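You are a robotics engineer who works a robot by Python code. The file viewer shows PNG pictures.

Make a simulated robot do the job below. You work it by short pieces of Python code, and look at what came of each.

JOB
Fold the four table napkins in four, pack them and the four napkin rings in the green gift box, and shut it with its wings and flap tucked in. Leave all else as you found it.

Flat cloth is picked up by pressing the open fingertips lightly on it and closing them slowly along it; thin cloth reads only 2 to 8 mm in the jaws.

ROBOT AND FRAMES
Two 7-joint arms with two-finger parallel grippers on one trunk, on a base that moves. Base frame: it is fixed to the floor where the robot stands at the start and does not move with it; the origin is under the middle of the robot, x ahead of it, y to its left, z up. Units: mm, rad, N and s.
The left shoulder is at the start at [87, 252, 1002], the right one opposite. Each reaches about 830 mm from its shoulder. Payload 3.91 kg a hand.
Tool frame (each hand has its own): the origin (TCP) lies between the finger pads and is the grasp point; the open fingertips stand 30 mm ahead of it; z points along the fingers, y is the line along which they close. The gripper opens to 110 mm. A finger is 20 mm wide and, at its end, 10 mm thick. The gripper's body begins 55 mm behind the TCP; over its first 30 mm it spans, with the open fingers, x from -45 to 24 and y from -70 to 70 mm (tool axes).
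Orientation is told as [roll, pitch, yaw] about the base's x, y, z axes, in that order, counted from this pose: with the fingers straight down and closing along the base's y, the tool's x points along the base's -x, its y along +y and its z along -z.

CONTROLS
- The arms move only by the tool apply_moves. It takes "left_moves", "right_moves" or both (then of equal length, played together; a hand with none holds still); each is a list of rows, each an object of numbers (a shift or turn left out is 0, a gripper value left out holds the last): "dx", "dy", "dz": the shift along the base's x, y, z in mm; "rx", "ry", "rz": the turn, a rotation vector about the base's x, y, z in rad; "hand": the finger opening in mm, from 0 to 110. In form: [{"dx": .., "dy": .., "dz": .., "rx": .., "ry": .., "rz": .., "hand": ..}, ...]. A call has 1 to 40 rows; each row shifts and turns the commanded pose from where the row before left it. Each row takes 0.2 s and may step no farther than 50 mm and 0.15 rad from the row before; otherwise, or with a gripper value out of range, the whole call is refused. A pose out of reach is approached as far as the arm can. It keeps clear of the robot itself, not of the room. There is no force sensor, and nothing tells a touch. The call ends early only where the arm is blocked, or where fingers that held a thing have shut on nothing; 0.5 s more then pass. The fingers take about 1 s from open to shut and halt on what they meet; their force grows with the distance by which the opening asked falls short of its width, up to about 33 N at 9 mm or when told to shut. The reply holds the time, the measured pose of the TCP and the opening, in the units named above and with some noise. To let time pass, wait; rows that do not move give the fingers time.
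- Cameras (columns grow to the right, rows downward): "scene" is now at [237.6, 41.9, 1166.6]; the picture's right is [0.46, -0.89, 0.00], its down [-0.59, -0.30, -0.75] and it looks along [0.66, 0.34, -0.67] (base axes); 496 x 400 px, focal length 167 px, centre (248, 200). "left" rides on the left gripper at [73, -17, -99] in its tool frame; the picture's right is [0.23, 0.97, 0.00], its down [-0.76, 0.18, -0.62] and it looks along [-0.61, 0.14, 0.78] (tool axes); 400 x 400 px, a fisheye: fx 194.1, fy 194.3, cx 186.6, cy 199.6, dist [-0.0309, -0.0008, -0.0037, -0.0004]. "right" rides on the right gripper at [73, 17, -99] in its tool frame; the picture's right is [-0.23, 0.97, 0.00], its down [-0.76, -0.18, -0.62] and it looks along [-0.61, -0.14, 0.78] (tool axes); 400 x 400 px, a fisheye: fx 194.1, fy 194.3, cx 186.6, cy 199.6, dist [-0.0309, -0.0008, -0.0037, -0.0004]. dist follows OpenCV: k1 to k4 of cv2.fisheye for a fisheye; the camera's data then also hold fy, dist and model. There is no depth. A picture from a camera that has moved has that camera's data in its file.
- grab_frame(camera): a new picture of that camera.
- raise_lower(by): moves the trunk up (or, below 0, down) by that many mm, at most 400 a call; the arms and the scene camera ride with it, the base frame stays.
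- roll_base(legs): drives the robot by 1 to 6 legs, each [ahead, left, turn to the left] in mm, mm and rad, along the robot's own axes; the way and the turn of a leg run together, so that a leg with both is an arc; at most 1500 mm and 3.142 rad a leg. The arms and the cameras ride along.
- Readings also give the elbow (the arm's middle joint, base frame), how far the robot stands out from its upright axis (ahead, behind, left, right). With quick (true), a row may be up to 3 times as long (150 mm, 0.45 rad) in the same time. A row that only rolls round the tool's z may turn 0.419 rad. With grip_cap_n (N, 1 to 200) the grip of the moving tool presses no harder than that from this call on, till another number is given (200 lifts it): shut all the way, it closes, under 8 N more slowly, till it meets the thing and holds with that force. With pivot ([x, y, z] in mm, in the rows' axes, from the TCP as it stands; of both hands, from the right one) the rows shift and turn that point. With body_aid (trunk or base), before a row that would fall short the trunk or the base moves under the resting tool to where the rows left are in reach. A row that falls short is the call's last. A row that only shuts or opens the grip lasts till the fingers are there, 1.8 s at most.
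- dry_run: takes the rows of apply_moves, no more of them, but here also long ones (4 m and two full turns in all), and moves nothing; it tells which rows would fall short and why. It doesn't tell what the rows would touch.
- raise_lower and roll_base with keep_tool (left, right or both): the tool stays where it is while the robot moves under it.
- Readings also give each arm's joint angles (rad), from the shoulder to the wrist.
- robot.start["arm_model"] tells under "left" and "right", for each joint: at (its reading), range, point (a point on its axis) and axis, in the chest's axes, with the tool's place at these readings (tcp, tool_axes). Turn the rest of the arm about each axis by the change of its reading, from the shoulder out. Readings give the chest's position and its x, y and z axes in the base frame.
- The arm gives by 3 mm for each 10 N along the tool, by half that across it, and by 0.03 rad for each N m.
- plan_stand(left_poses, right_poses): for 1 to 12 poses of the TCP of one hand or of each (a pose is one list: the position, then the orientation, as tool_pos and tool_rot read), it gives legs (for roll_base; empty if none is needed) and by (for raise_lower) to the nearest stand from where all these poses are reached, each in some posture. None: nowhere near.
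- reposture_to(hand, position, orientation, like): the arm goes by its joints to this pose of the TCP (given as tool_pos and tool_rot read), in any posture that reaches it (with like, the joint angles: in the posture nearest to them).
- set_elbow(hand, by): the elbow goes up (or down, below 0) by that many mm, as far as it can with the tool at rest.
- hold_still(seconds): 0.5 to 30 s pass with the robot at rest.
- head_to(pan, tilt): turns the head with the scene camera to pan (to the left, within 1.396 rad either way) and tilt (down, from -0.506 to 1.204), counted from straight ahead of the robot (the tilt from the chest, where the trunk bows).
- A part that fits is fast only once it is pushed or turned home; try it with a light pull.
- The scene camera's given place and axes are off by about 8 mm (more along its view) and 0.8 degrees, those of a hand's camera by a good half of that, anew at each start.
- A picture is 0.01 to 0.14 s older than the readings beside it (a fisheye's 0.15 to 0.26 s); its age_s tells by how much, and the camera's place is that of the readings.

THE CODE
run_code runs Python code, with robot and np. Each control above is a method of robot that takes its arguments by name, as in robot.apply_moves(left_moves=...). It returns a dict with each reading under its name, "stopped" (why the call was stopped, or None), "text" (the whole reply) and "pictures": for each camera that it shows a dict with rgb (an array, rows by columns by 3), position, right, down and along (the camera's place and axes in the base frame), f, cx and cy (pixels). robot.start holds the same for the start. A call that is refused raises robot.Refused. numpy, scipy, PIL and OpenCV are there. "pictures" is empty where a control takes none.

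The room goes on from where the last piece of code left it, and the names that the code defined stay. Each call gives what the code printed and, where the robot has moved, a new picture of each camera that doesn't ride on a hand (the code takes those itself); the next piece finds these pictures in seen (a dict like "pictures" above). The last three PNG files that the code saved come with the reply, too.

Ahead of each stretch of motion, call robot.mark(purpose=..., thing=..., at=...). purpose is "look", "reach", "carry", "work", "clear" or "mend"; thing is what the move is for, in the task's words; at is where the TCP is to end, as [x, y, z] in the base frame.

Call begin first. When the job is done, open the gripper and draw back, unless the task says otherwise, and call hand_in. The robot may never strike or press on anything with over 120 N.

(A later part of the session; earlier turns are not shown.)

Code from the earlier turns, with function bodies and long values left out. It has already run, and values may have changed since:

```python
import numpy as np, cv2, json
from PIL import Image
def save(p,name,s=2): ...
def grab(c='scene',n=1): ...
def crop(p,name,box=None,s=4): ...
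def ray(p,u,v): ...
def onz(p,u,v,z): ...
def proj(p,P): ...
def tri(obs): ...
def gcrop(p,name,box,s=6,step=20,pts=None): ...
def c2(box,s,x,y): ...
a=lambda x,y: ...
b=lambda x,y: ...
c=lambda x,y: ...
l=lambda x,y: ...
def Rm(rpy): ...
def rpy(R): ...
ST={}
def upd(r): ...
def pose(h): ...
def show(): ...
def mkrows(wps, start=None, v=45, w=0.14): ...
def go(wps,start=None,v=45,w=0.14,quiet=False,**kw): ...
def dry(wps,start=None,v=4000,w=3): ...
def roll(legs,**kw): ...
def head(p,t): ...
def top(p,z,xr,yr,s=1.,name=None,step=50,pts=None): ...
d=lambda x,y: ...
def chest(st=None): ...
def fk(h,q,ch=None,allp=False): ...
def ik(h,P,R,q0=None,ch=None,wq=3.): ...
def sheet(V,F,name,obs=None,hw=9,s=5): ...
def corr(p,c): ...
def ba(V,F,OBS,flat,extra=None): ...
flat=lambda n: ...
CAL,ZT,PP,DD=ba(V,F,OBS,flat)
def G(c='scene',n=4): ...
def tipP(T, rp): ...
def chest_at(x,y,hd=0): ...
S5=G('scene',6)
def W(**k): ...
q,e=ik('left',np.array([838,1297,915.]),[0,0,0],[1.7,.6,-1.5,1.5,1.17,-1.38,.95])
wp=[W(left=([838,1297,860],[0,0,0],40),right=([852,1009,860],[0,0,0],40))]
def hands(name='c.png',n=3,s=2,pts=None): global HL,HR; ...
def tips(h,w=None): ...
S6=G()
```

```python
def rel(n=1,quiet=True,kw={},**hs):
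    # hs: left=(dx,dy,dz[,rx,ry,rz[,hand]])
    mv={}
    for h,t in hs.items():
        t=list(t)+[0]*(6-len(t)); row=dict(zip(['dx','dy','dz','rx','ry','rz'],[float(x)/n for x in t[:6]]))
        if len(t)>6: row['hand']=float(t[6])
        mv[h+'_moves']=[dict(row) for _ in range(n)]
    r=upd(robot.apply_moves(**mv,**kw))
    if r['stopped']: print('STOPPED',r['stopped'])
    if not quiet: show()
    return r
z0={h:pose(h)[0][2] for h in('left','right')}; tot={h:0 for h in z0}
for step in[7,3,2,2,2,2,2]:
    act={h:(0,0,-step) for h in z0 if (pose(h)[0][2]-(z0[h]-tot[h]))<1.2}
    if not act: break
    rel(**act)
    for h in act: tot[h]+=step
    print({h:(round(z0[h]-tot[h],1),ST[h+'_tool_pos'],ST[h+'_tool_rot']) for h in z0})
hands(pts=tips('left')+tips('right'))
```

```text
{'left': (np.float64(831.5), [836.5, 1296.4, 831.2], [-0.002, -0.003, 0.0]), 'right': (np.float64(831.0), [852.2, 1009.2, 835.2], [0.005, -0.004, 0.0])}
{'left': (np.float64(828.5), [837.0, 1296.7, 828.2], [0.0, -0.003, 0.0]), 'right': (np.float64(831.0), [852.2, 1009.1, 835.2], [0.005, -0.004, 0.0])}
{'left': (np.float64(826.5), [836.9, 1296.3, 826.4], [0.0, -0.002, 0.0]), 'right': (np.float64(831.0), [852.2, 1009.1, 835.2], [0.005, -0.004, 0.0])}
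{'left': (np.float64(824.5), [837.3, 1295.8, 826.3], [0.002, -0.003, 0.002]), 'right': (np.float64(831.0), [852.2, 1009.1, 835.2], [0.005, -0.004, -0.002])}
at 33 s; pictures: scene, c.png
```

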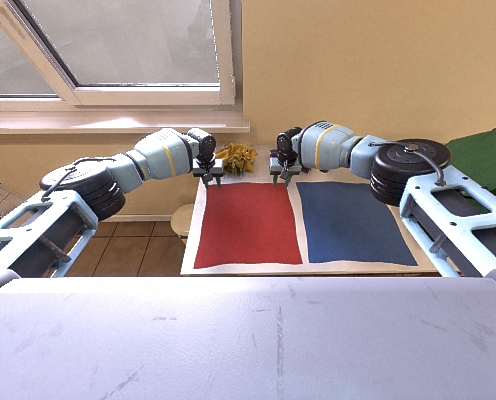

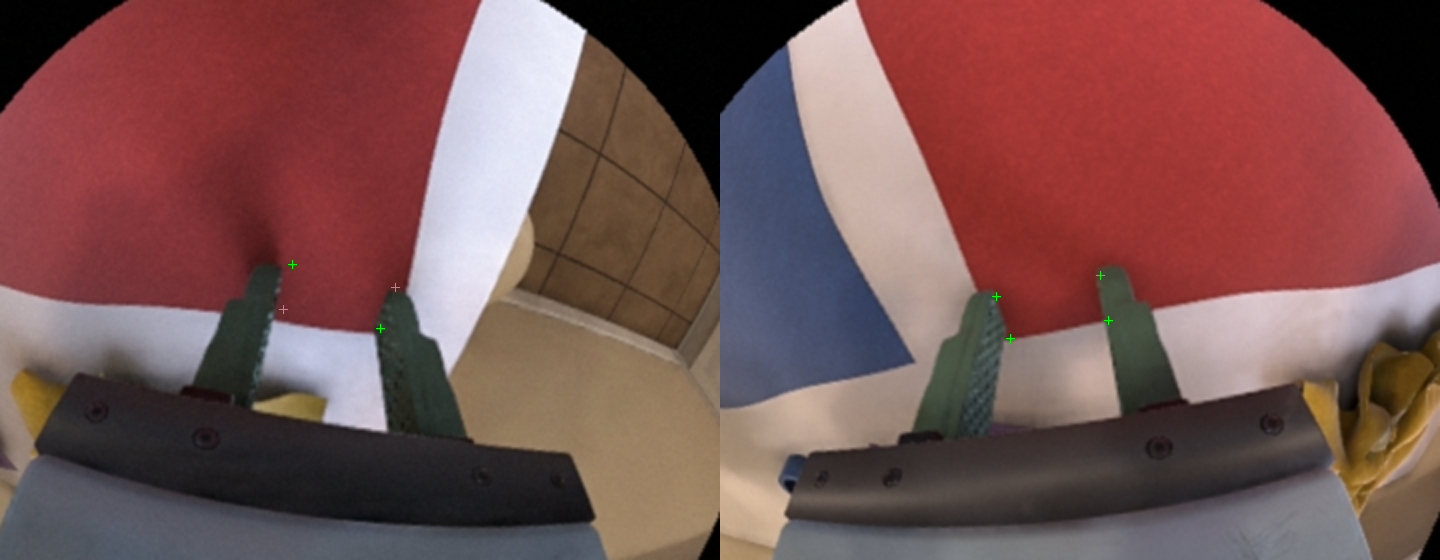

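```python
robot.mark(purpose='work',thing='red napkin, first fold',at=[780,1277,900])
ws=[40,35,30,25,20,14,0]; Lm=[];Rm_=[]
for i in range(1,len(ws)):
    s=(ws[i-1]-ws[i])/2*0.85
    Lm.append(dict(dy=-s,hand=ws[i])); Rm_.append(dict(dy=s,hand=ws[i],dz=2 if i==1 else 0))
Lm+=[dict(),dict()];Rm_+=[dict(),dict()]
r=upd(robot.apply_moves(left_moves=Lm,right_moves=Rm_)); show()
hands('a.png')
rel(3,False,left=(-15,0,45),right=(-15,0,45))
hands('b.png')
```

```text
left [838.5, 1278.3, 826.7] [0.0, 0.002, -0.005] w 1.9 q [1.721, 0.239, -1.581, 0.913, 1.415, -1.361, 0.682] elb [588.9, 1445.9, 1084.9]
right [852.3, 1025.9, 835.2] [0.002, -0.002, -0.002] w 1.5 q [1.876, 0.138, -1.944, 0.796, 1.775, -1.22, 0.648] elb [602.9, 874.0, 1124.1]
base [215.7, 1144.8, 0.005] chest [251.9, 1142.6, 1177.7] trunk [-431.0, 83.0] stop None t 34.8
left [822.9, 1278.9, 868.5] [-0.002, 0.003, -0.003] w 1.9 q [1.773, 0.323, -1.557, 1.107, 1.422, -1.438, 0.784] elb [587.9, 1474.0, 1103.9]
right [837.1, 1025.7, 878.4] [0.0, 0.0, -0.004] w 1.5 q [1.984, 0.222, -1.962, 1.009, 1.791, -1.246, 0.756] elb [603.1, 846.0, 1159.9]
base [215.7, 1144.8, 0.005] chest [252.6, 1143.1, 1177.5] trunk [-431.0, 83.0] stop None t 36.1
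at 36 s; pictures: scene, a.png, b.png
```

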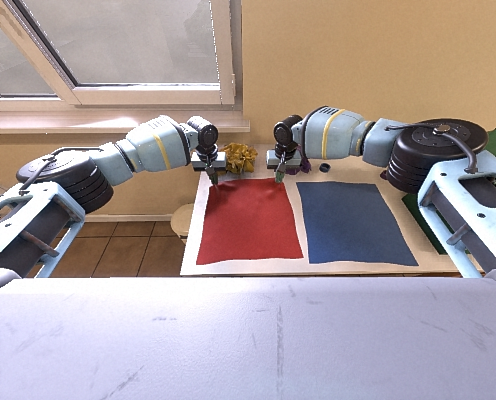

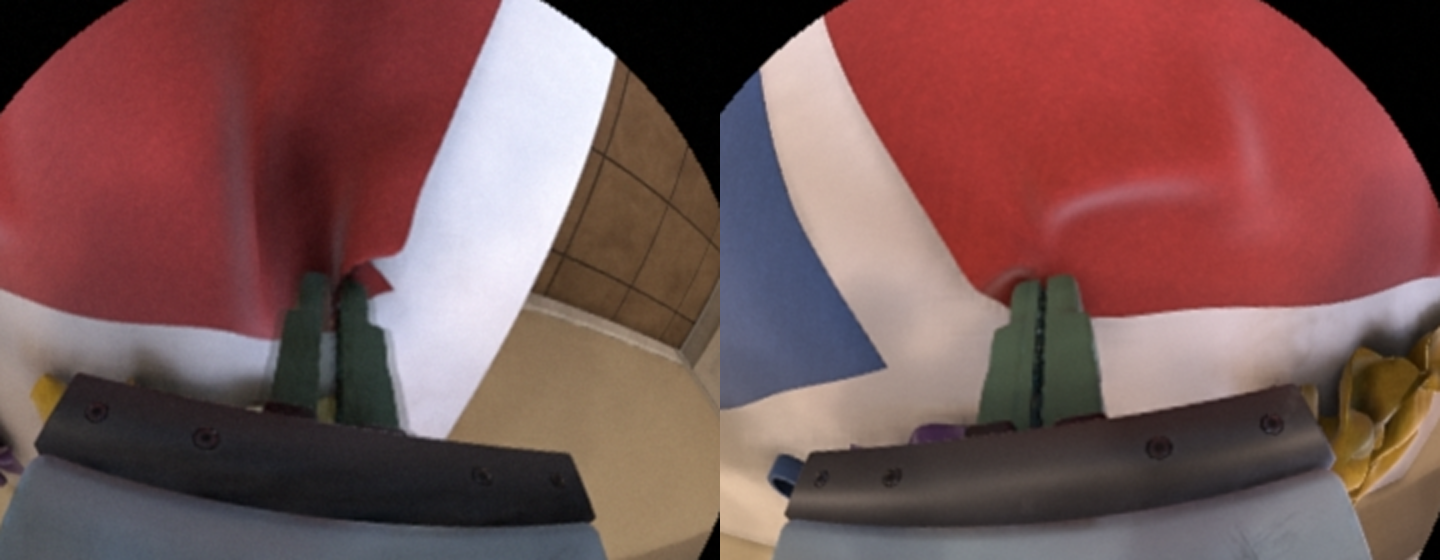

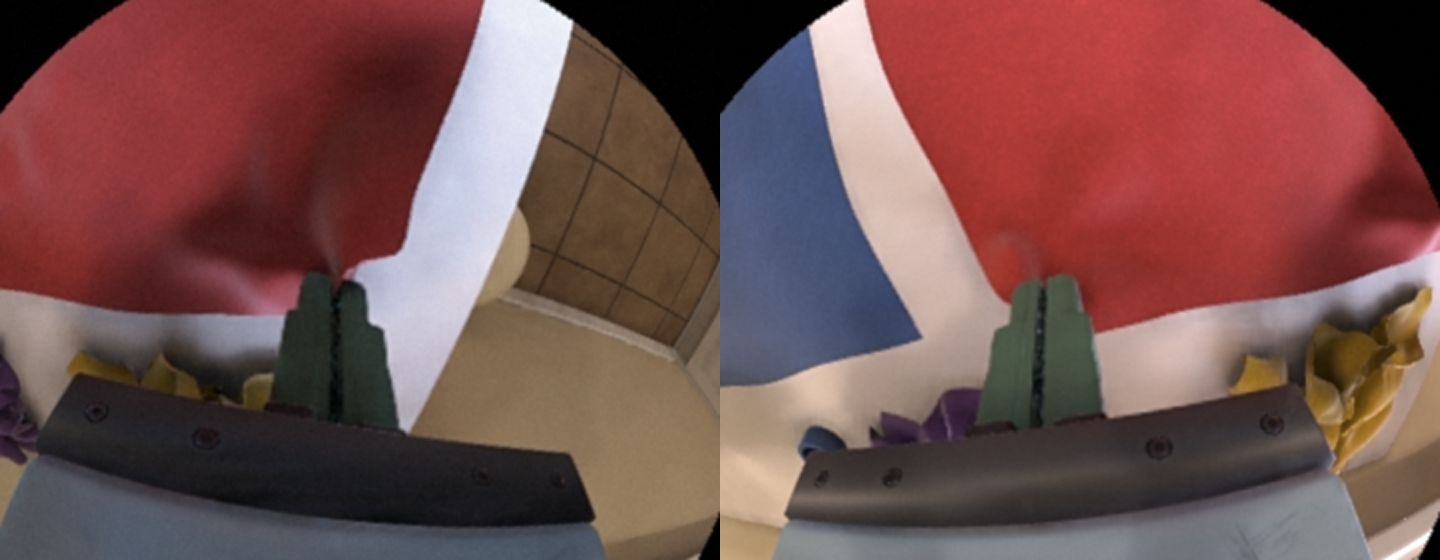

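```python
import time
def look(name='a.png',xr=(470,920),yr=(900,1400),s=2,pts=None,z=None,n=5):
    global SS
    SS=G('scene',n); top(SS,ZT+2 if z is None else z,xr,yr,s,name,pts=pts); return SS
look(pts=[PP[n] for n in PP if n[:3] in('red','blu')])
def arc(A,B,H,p0,p1,n=8,yaw=0):
    out=[]
    for i in range(1,n+1):
        t=i/n; s=(1-np.cos(np.pi*t))/2; T=np.array(A)*(1-s)+np.array(B)*s; T[2]+=H*np.sin(np.pi*t); rp=[0,p0+(p1-p0)*t,yaw]
        out.append((tipP(T,rp),rp))
    return out
def tip(h): P,R=pose(h); return P+30*R[:,2]
for xe,pe in[(530,-.6),(560,-.6),(590,-.7),(590,-.9),(620,-.9)]:
    aL=arc(tip('left'),[xe,1275,815],80,0,pe); aR=arc(tip('right'),[xe,1020,822],80,0,pe)
    print(xe,pe,dry([W(left=x,right=y) for x,y in zip(aL,aR)]))
```

```text
530 -0.6 left hand would fall short: row 7, 8 (row 7: joint 4 at its end (1 is at the shoulder); short by 40.0 mm and 0.07 rad; the last pose is in reach with the trunk moved by 50.0 mm; with body_aid the robot looks for a place from which the rows are in reach)
right hand would fall short: row 7, 8 (row 7: joint 4 at its end (1 is at the shoulder); short by 35.0 mm and 0.052 rad; the last pose is in reach with the trunk moved by 50.0 mm; with body_aid the robot looks for a place from which the rows are in reach)
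560 -0.6 every row is in reach
590 -0.7 every row is in reach
590 -0.9 every row is in reach
620 -0.9 every row is in reach
at 36 s; pictures: scene, a.png
```

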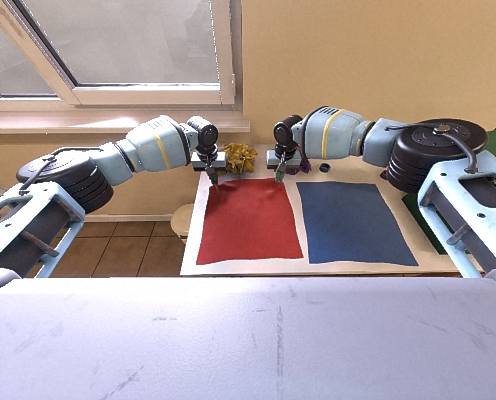

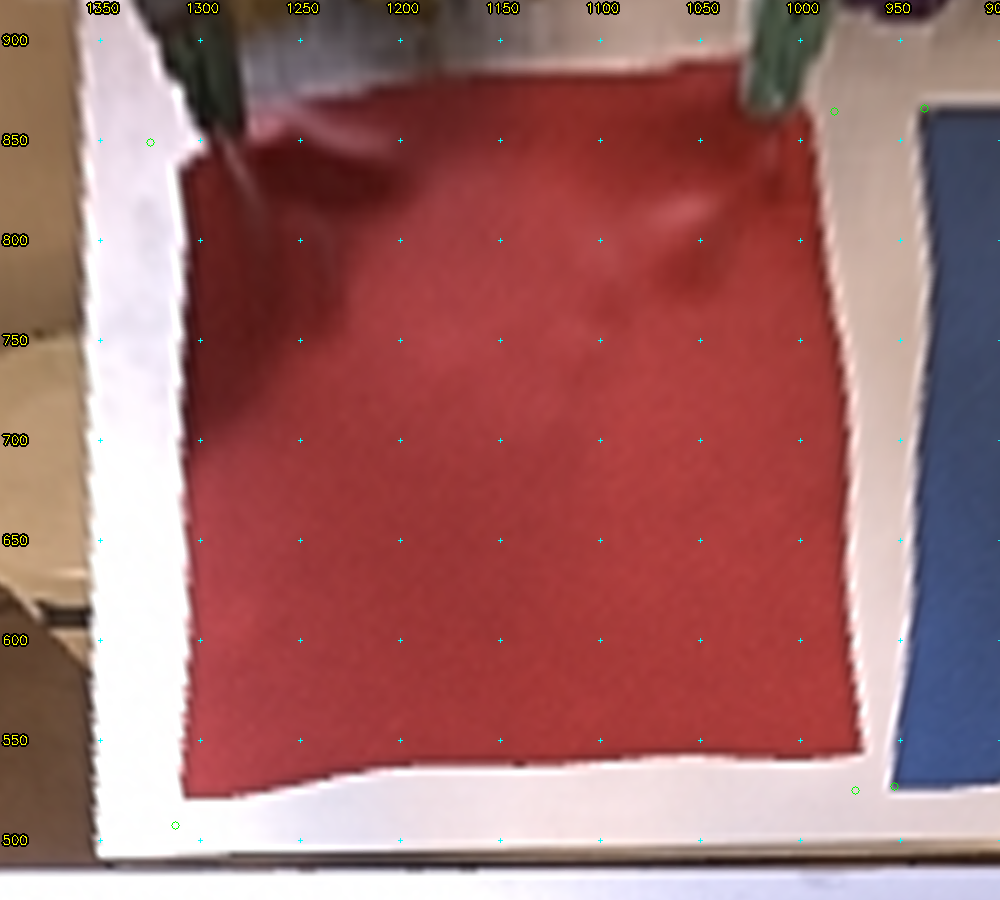

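```python
DZ=dict(left=-0.5,right=8.5)   # told tip z at which the tips touch the bare table, minus ZT
def T(h,x,y,hgt,rp,g=None):
    return (tipP([x,y,ZT+DZ[h]+hgt],rp),rp,g)
robot.mark(purpose='work',thing='red napkin, first fold',at=[515,1265,830])
go([W(left=T('left',775,1277,90,[0,-.12,0]),right=T('right',790,1024,90,[0,-.12,0])),
    W(left=T('left',715,1274,138,[0,-.35,0]),right=T('right',732,1021,138,[0,-.35,0]))],v=30)
roll([[-60,0,0]])
look('a.png')
wp=[W(left=T('left',600,1269,100,[0,-.6,0]),right=T('right',620,1016,100,[0,-.6,0])),
    W(left=T('left',550,1266,45,[0,-.9,0]),right=T('right',572,1013,45,[0,-.9,0]))]
print(dry(wp+[W(left=T('left',525,1266,12,[0,-.9,0]),right=T('right',548,1013,12,[0,-.9,0]))]))
hands('b.png')
```

```text
left [704.5, 1274.5, 961.0] [-0.004, -0.353, 0.004] w 1.9 q [1.885, 0.641, -1.564, 2.028, 1.136, -1.494, 1.401] elb [552.0, 1571.4, 1144.9]
right [721.2, 1020.7, 969.4] [0.005, -0.347, 0.002] w 1.5 q [2.32, 0.525, -2.054, 1.96, 1.37, -1.122, 1.484] elb [561.0, 749.0, 1259.0]
base [215.6, 1144.8, 0.005] chest [252.1, 1143.3, 1179.0] trunk [-431.0, 83.0] stop None t 37.9
left [642.3, 1274.1, 961.5] [-0.004, -0.354, 0.003] w 1.9 q [1.883, 0.641, -1.564, 2.028, 1.136, -1.494, 1.401] elb [492.0, 1571.3, 1145.1]
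right [659.8, 1021.0, 970.1] [0.004, -0.347, 0.002] w 1.5 q [2.32, 0.524, -2.054, 1.958, 1.372, -1.122, 1.48] elb [499.9, 748.8, 1259.1]
base [155.6, 1142.2, -0.001] chest [189.7, 1143.2, 1179.2] trunk [-432.0, 83.0] stop None t 39.3
every row is in reach
at 40 s; pictures: scene, a.png, b.png
```

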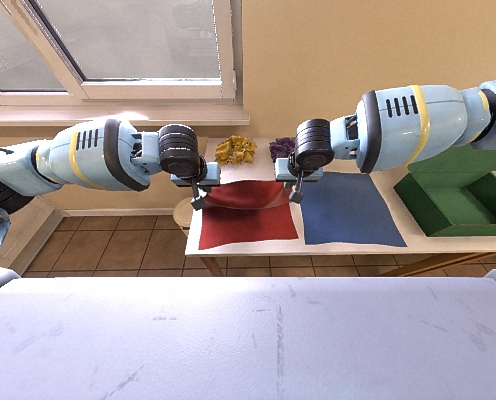

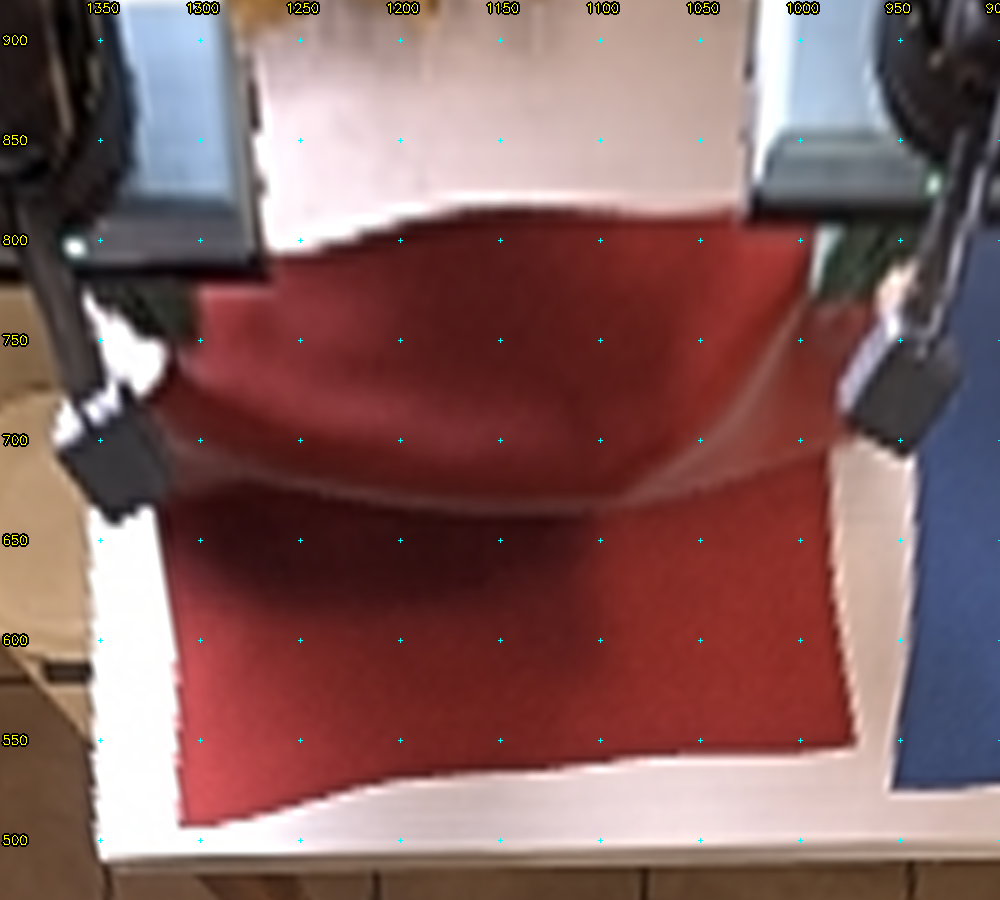

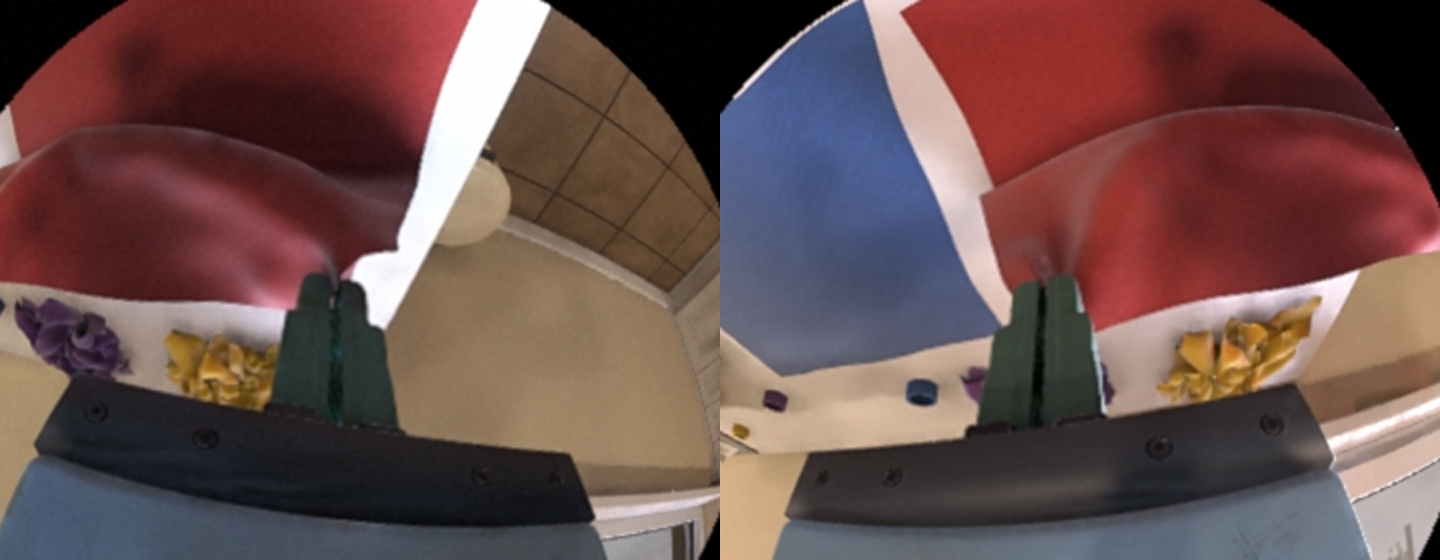

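```python
wp=[W(left=T('left',600,1270,105,[0,-.8,0]),right=T('right',628,1017,105,[0,-.8,0])),
    W(left=T('left',545,1267,50,[0,-1.25,0]),right=T('right',580,1014,50,[0,-1.25,0]))]
t=dry(wp+[W(left=T('left',515,1266,15,[0,-1.3,0]),right=T('right',550,1013,15,[0,-1.3,0]))]); print(t)
if t.startswith('every'):
    go(wp,v=30)
    look('a.png'); hands('b.png')
```

```text
every row is in reach
left [517.6, 1267.4, 854.6] [-0.004, -1.248, 0.003] w 1.9 q [1.415, 0.525, -2.138, 2.311, -0.518, -1.932, 1.922] elb [453.9, 1541.0, 998.1]
right [553.2, 1013.7, 863.2] [0.005, -1.251, -0.002] w 1.5 q [1.698, 0.431, -2.33, 2.286, -0.279, -1.925, 2.178] elb [505.0, 772.8, 1065.0]
base [155.4, 1142.2, -0.001] chest [191.0, 1142.9, 1179.2] trunk [-432.0, 83.0] stop None t 42.8
at 43 s; pictures: scene, a.png, b.png
```

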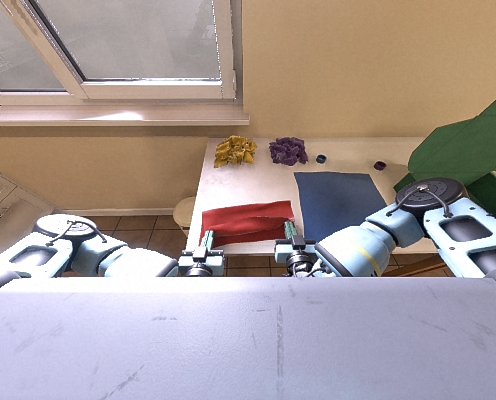

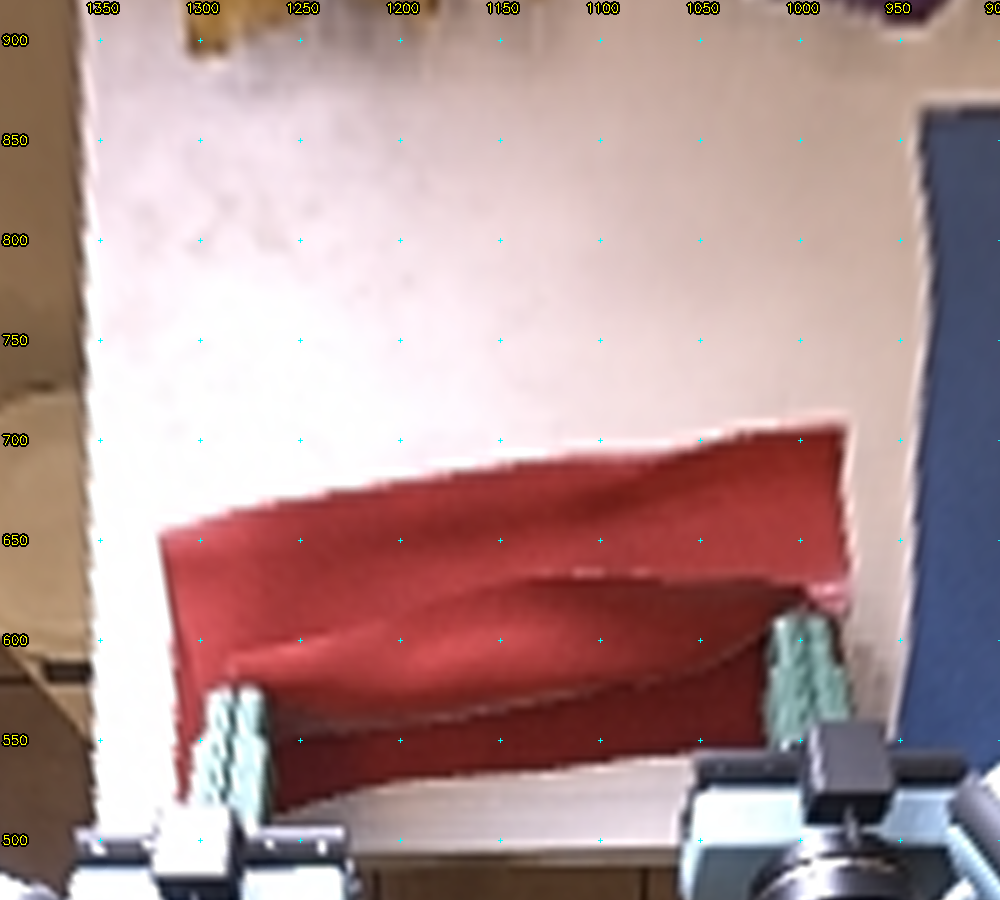

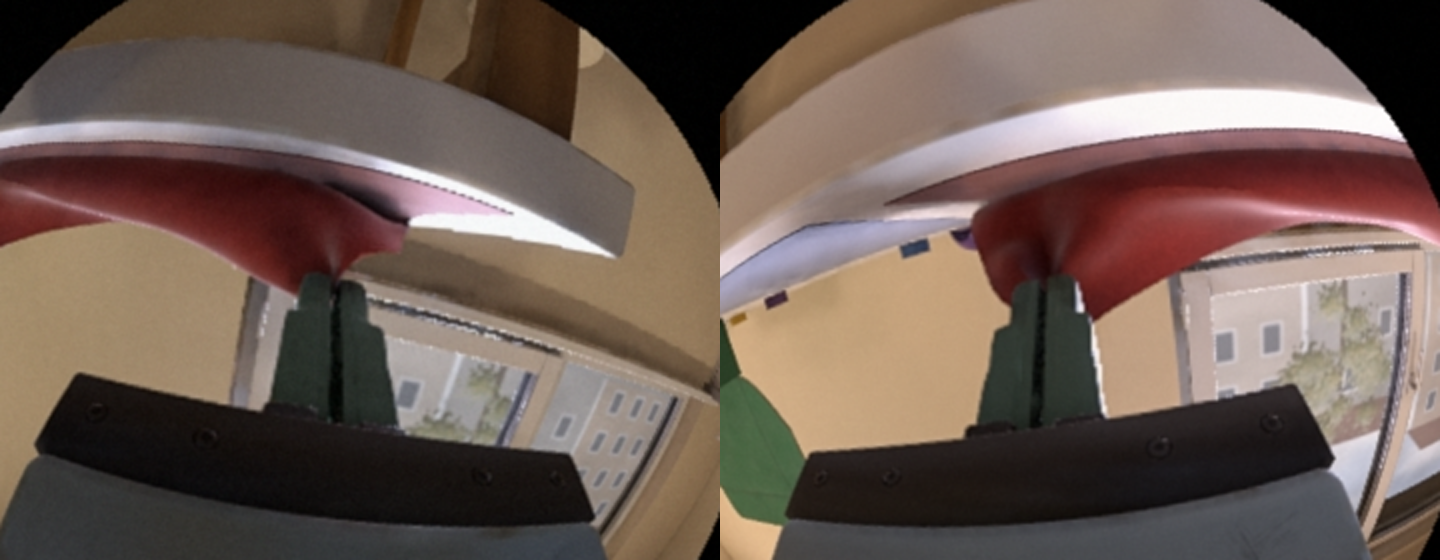

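```python
wp=[W(left=T('left',517,1272,22,[0,-1.3,0]),right=T('right',553,1008,22,[0,-1.3,0]))]
print(dry(wp)); go(wp,v=15)
look('a.png',xr=(450,750),s=2.5); hands('b.png')
```

```text
every row is in reach
left [487.7, 1271.8, 825.2] [0.002, -1.3, -0.002] w 1.9 q [1.18, 0.572, -2.07, 2.236, -0.777, -1.887, 1.84] elb [403.2, 1554.1, 952.0]
right [523.5, 1007.9, 832.6] [0.005, -1.297, -0.003] w 1.5 q [1.47, 0.492, -2.272, 2.229, -0.532, -1.946, 2.065] elb [466.7, 755.1, 1007.2]
base [155.5, 1142.2, -0.001] chest [191.1, 1143.0, 1179.5] trunk [-432.0, 83.0] stop None t 44.2
at 45 s; pictures: scene, a.png, b.png
```

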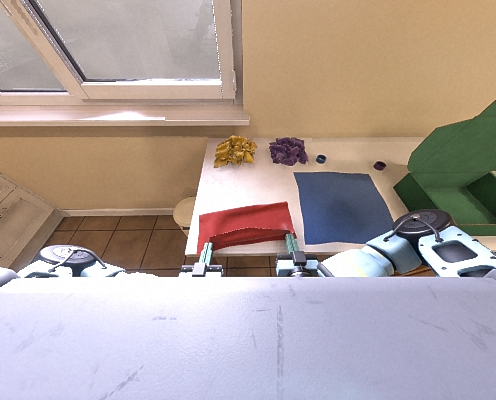

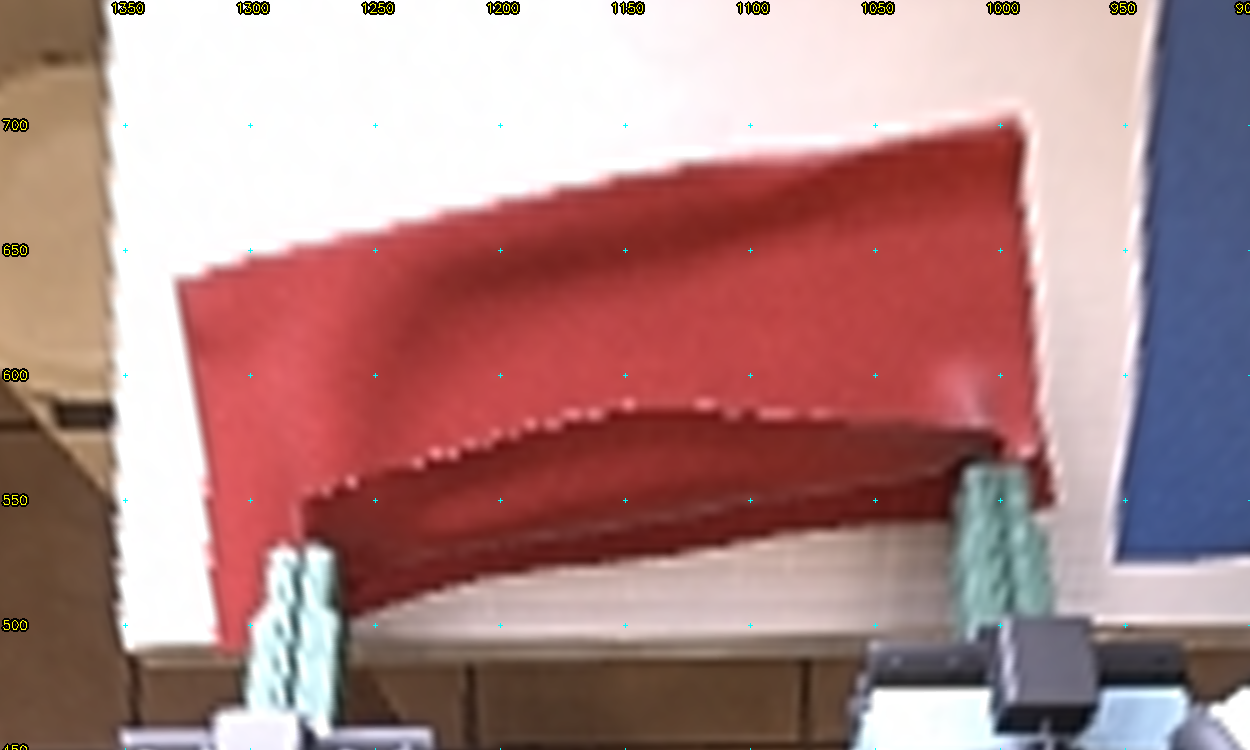

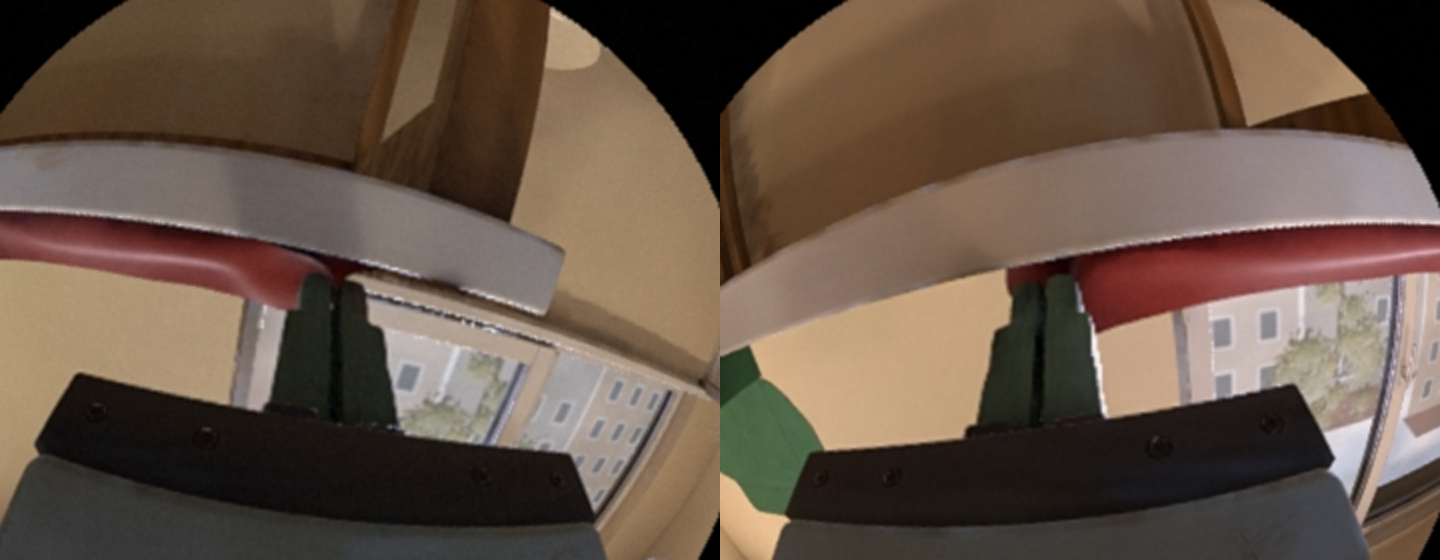

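```python
robot.mark(purpose='clear',thing='red napkin',at=[450,1280,850])
rel(2,left=(0,5,0,0,0,0,30),right=(0,-5,0,0,0,0,30))
rel(3,False,left=(-40,5,25),right=(-45,-5,25))
look('a.png',xr=(450,750),s=2.5); hands('b.png')
```

```text
left [447.3, 1281.9, 849.9] [0.002, -1.297, 0.0] w 30.0 q [0.929, 0.672, -1.902, 2.368, -0.991, -1.836, 1.63] elb [338.1, 1581.0, 925.1]
right [478.5, 998.0, 858.5] [0.0, -1.297, 0.002] w 29.6 q [1.251, 0.62, -2.124, 2.379, -0.771, -1.965, 1.812] elb [415.1, 719.2, 970.1]
base [155.4, 1142.2, -0.001] chest [191.1, 1142.6, 1179.0] trunk [-432.0, 83.0] stop None t 46.4
at 47 s; pictures: scene, a.png, b.png
```

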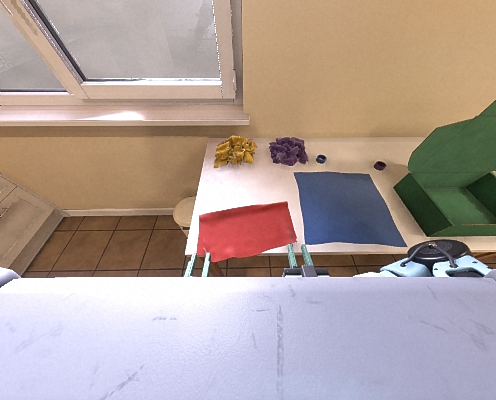

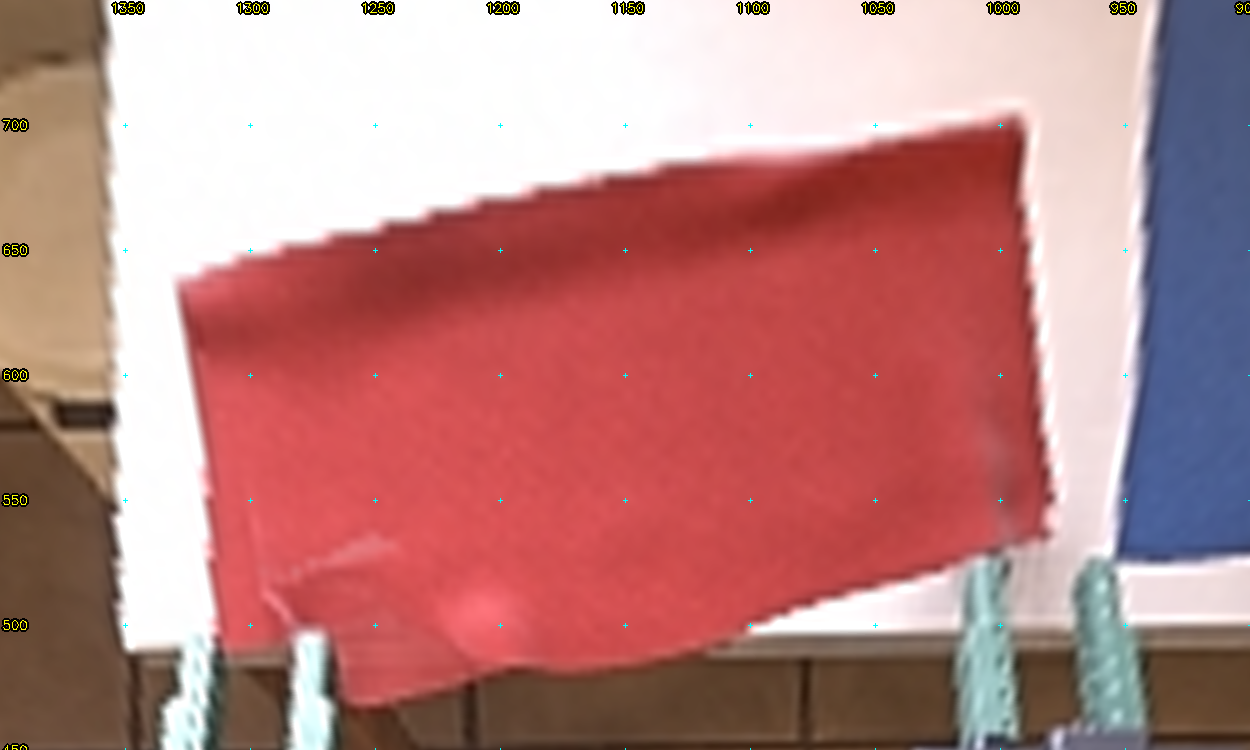

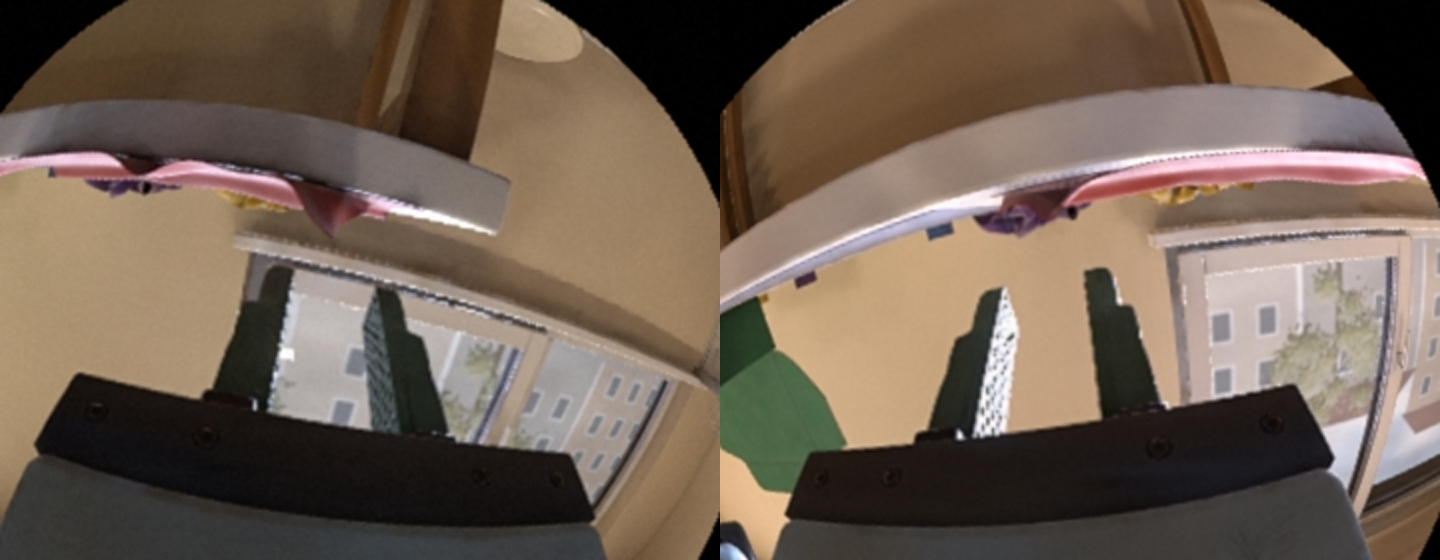

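```python
robot.mark(purpose='mend',thing='red napkin, upper layer',at=[520,1280,890])
wp=[W(left=T('left',545,1280,70,[0,-.45,0]),right=T('right',575,1000,70,[0,-.45,0]))]
print(dry(wp)); go(wp,v=35)
hold=robot.hold_still(seconds=0.5)
hands('b.png'); look('a.png',xr=(430,750),s=2.5)
top(HL,ZT+5,(430,680),(1150,1380),4,'c.png',step=20)
```

```text
left hand would fall short: row 1 (row 1: joint 4 at its end (1 is at the shoulder); short by 56.0 mm and 0.506 rad; another posture of the arm reaches the last pose; with body_aid the robot looks for a place from which the rows are in reach)
left [485.4, 1280.2, 865.9] [0.003, -0.939, -0.005] w 30.0 q [0.977, 0.693, -1.574, 2.512, -0.38, -1.799, 1.478] elb [357.0, 1584.9, 939.9]
right [526.3, 999.1, 882.3] [-0.005, -0.813, 0.002] w 29.6 q [1.37, 0.723, -1.689, 2.494, 0.073, -1.768, 1.676] elb [430.1, 694.0, 1014.0]
base [155.4, 1142.2, -0.001] chest [191.1, 1142.7, 1178.9] trunk [-432.0, 83.0] stop None t 48.2
at 49 s; pictures: scene, b.png, a.png, c.png
```

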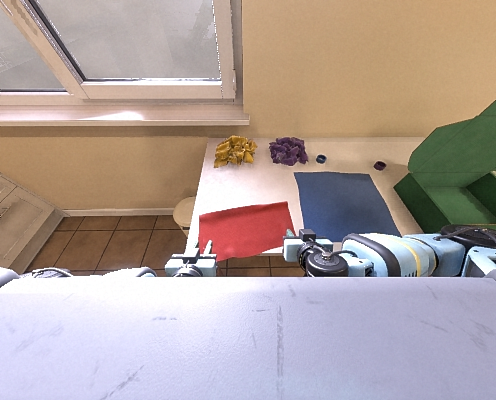

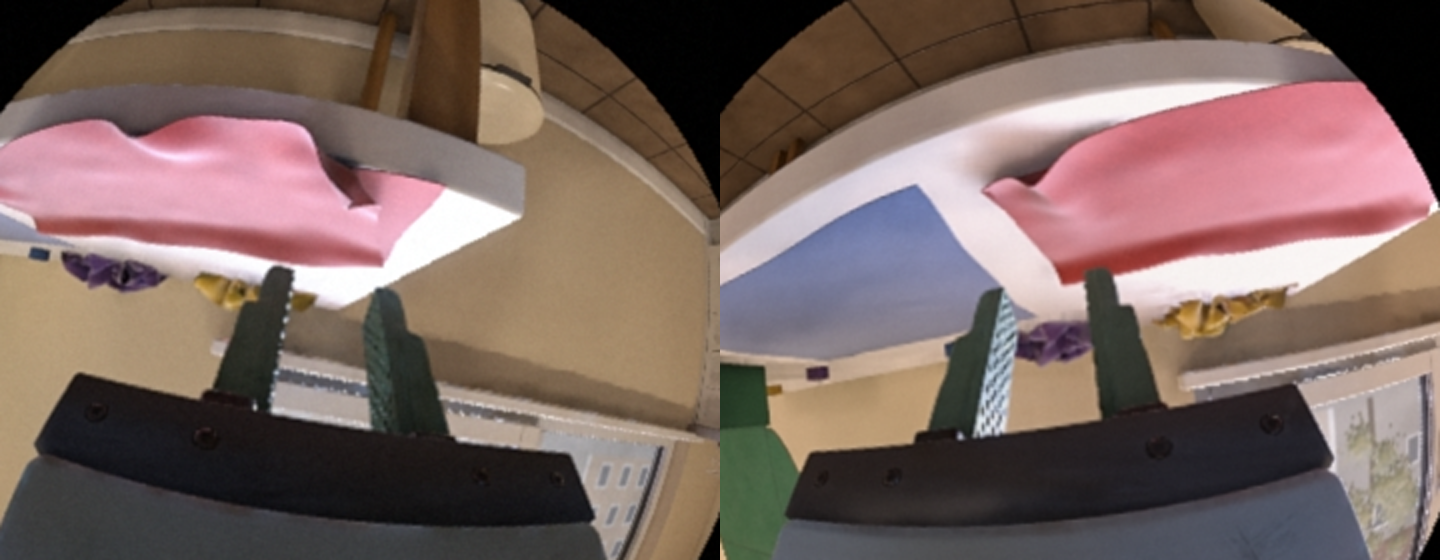

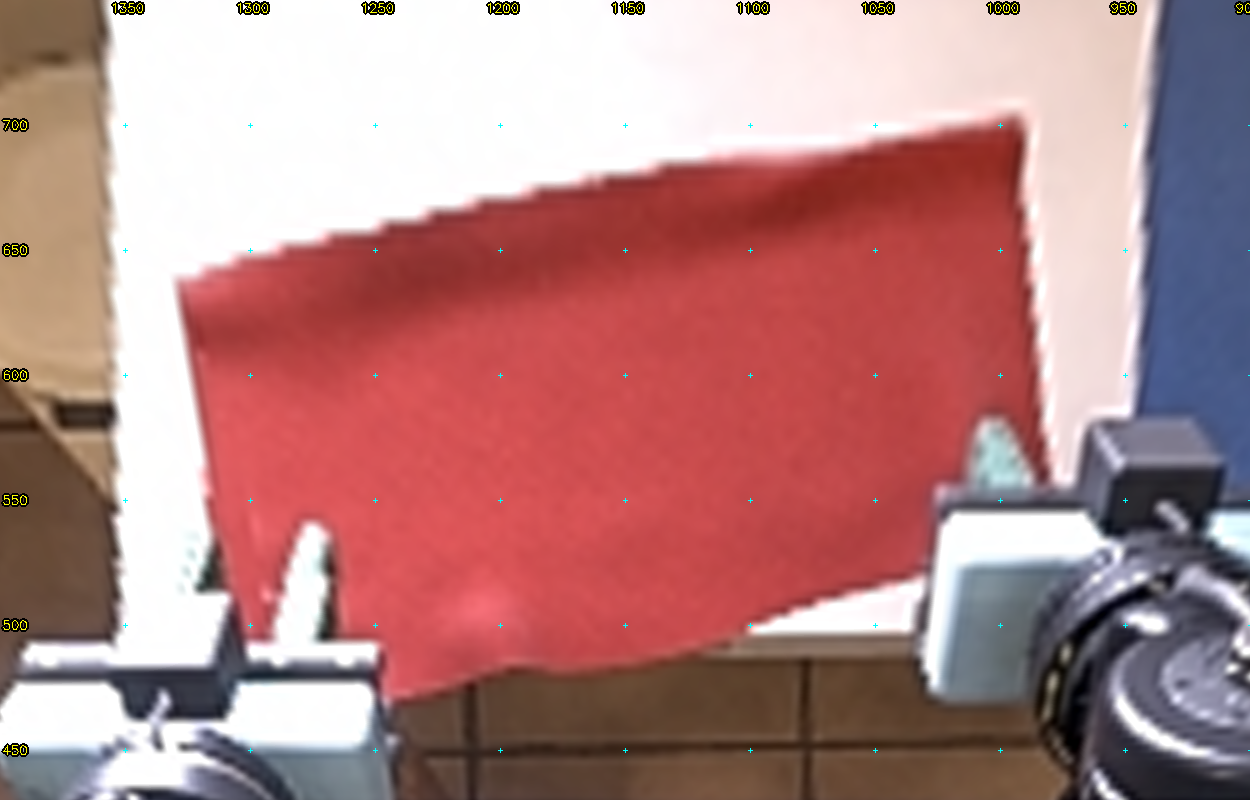

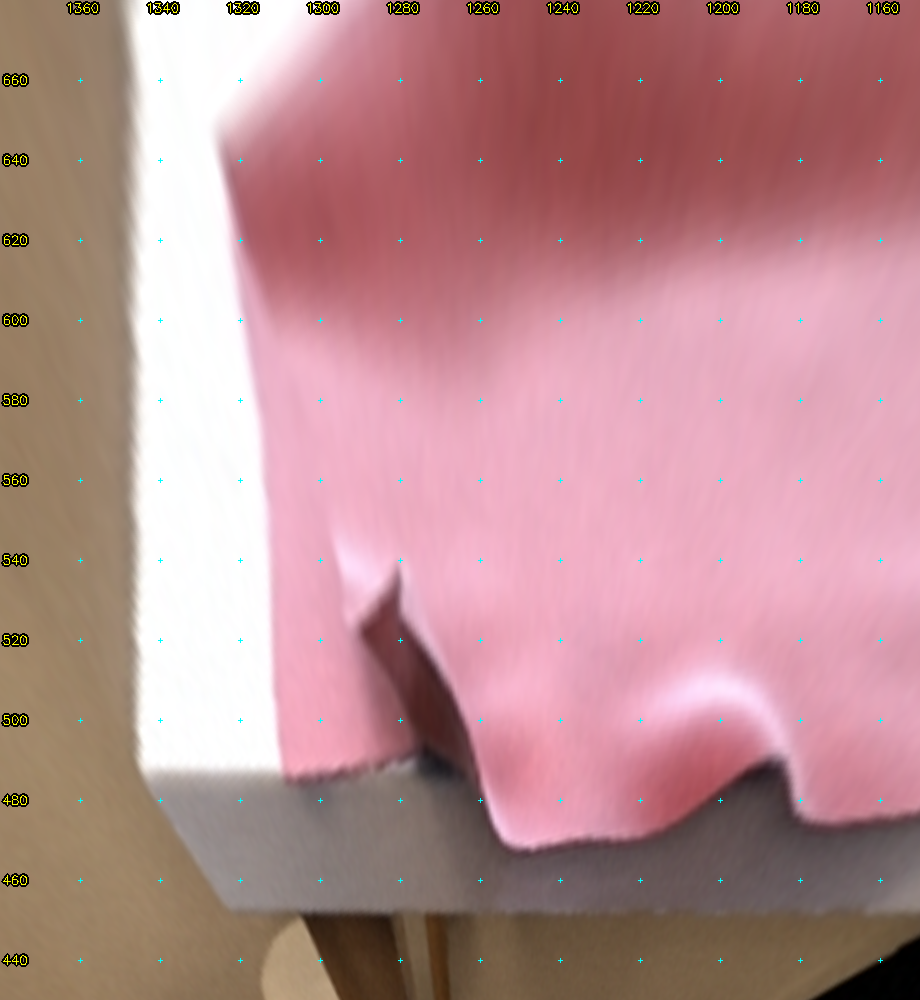

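```python
def sgo(wps,**kw):
    rows,cur=mkrows(wps,kw.get('start'),4000,3)
    t=dry(wps,kw.get('start'))
    if not t.startswith('every'): print('NOT MOVED:',t); return None
    return go(wps,**kw)
robot.mark(purpose='mend',thing='red napkin, upper layer',at=[490,1232,826])
yw=0.19
wp=[W(left=T('left',510,1240,45,[0,-.7,0.05],30),right=T('right',540,1030,45,[0,-.5,.1],30)),
    W(left=T('left',495,1232,14,[0,-.1,yw],30),right=T('right',524,1045,14,[0,-.1,yw],30))]
sgo(wp,v=35)
robot.hold_still(seconds=0.5)
hands('b.png',pts=[[503,1262,797],[515,1215,797],[535,1100,797],[542,1040,797],[547,980,797]])
```

```text
left [492.0, 1231.8, 839.1] [0.005, -0.102, 0.192] w 30.0 q [1.007, 0.417, -1.093, 2.199, 0.693, -2.002, 1.527] elb [398.1, 1506.0, 920.1]
right [521.6, 1045.0, 847.5] [0.002, -0.101, 0.187] w 29.6 q [1.447, 0.581, -1.468, 2.161, 1.0, -1.627, 1.347] elb [467.2, 734.9, 1026.1]
base [155.5, 1142.2, -0.001] chest [191.1, 1142.6, 1179.4] trunk [-432.0, 83.0] stop None t 50.7
at 51 s; pictures: scene, b.png
```

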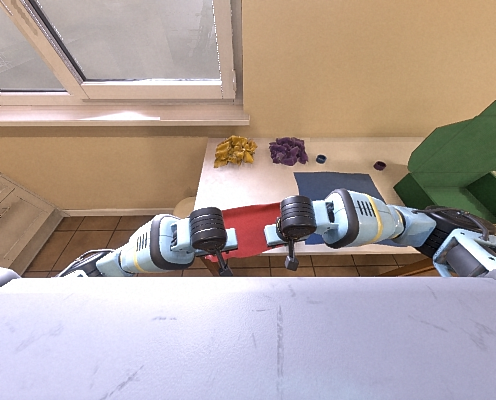

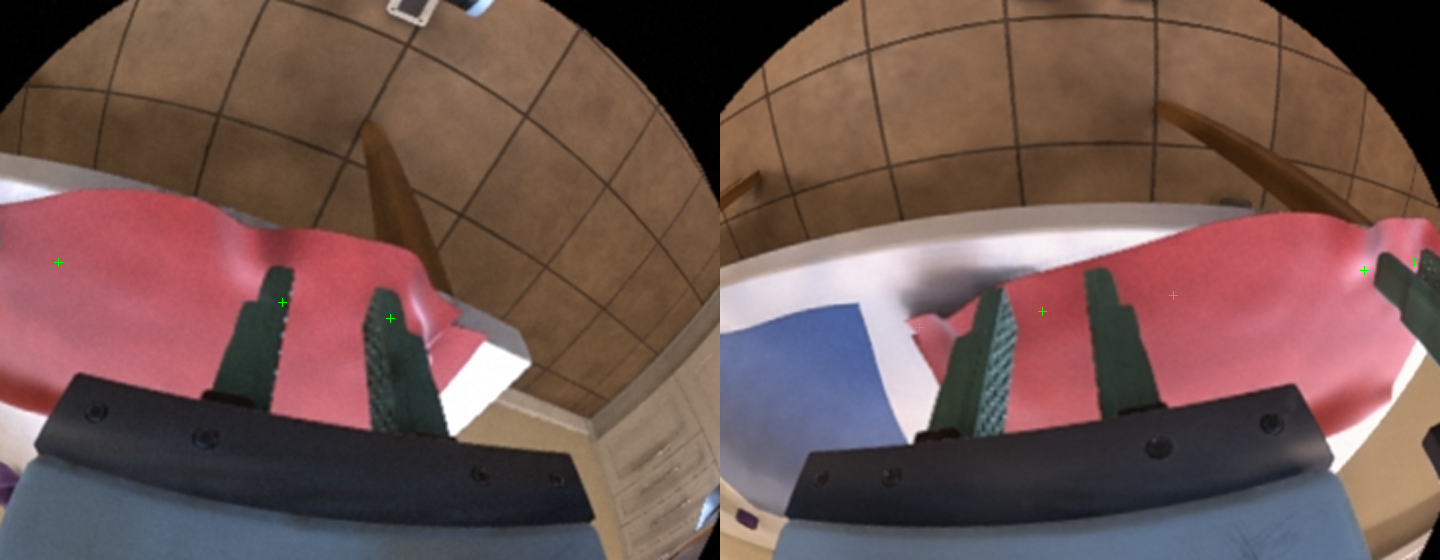

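```python
LAG={}
def touch(hs,h0=1.0,maxextra=12,shift={}):
    # lower the fingertips until they press lightly; keeps the lag (commanded below measured) in LAG
    cmd={h:pose(h)[0][2] for h in hs}; mv={}
    for h in hs:
        d=tip(h)[2]-(ZT+DZ[h]+h0)+2.0; s=shift.get(h,(0,0)); mv[h]=(s[0],s[1],-d); cmd[h]-=d
    rel(max(2,int(np.ceil(max(np.linalg.norm(v) for v in mv.values())/15))),**mv); ex=0
    while True:
        lag={h:pose(h)[0][2]-cmd[h] for h in hs}; act={h:(0,0,-3) for h in hs if lag[h]<1.0}
        if not act or ex>=maxextra: break
        rel(**act); ex+=3
        for h in act: cmd[h]-=3
    LAG.update(lag); print('lag',{h:round(lag[h],1) for h in hs},'tip h',{h:round(tip(h)[2]-ZT,1) for h in hs},'extra',ex)
def pinch(hs,press=2.0,shift={},ws=None):
    w0=max(ST[h+'_grip_width'] for h in hs)
    ws=ws or list(np.linspace(w0,13,max(2,int((w0-13)/4.5)+1))[1:])+[0]
    mv={}
    for h in hs:
        rows=[]; pw=w0; s=np.array(shift.get(h,(0,0)),float)
        for i,w in enumerate(ws):
            f=(pw-w)/w0; pw=w; rows.append(dict(dx=s[0]*f,dy=s[1]*f,dz=float(LAG[h]-press) if i==0 else 0.,hand=float(w)))
        mv[h+'_moves']=rows+[dict(),dict()]; LAG[h]=press
    upd(robot.apply_moves(**mv)); print('w',{h:ST[h+'_grip_width'] for h in hs},ST['stopped'])
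B=('left','right')
touch(B,2.5); pinch(B,shift=dict(left=(2,-8),right=(-2,8)))
rel(4,False,left=(30,5,55),right=(25,5,50))
robot.hold_still(seconds=0.5)
hands('b.png'); look('a.png',xr=(430,750),s=2.5)
```

```text
lag {'left': np.float64(2.5), 'right': np.float64(3.4)} tip h {'left': np.float64(2.5), 'right': np.float64(9.4)} extra 3
w {'left': 0.0, 'right': 0.0} None
left [524.0, 1228.5, 880.1] [0.006, -0.105, 0.198] w 0.0 q [1.466, 0.494, -1.388, 2.154, 1.051, -1.777, 1.752] elb [477.9, 1528.0, 1025.9]
right [544.3, 1057.0, 882.9] [0.004, -0.103, 0.188] w 0.0 q [1.518, 0.534, -1.407, 2.115, 1.094, -1.677, 1.326] elb [483.9, 748.1, 1042.0]
base [155.4, 1142.2, -0.001] chest [191.1, 1143.0, 1179.1] trunk [-432.0, 83.0] stop None t 54.9
at 55 s; pictures: scene, b.png, a.png
```

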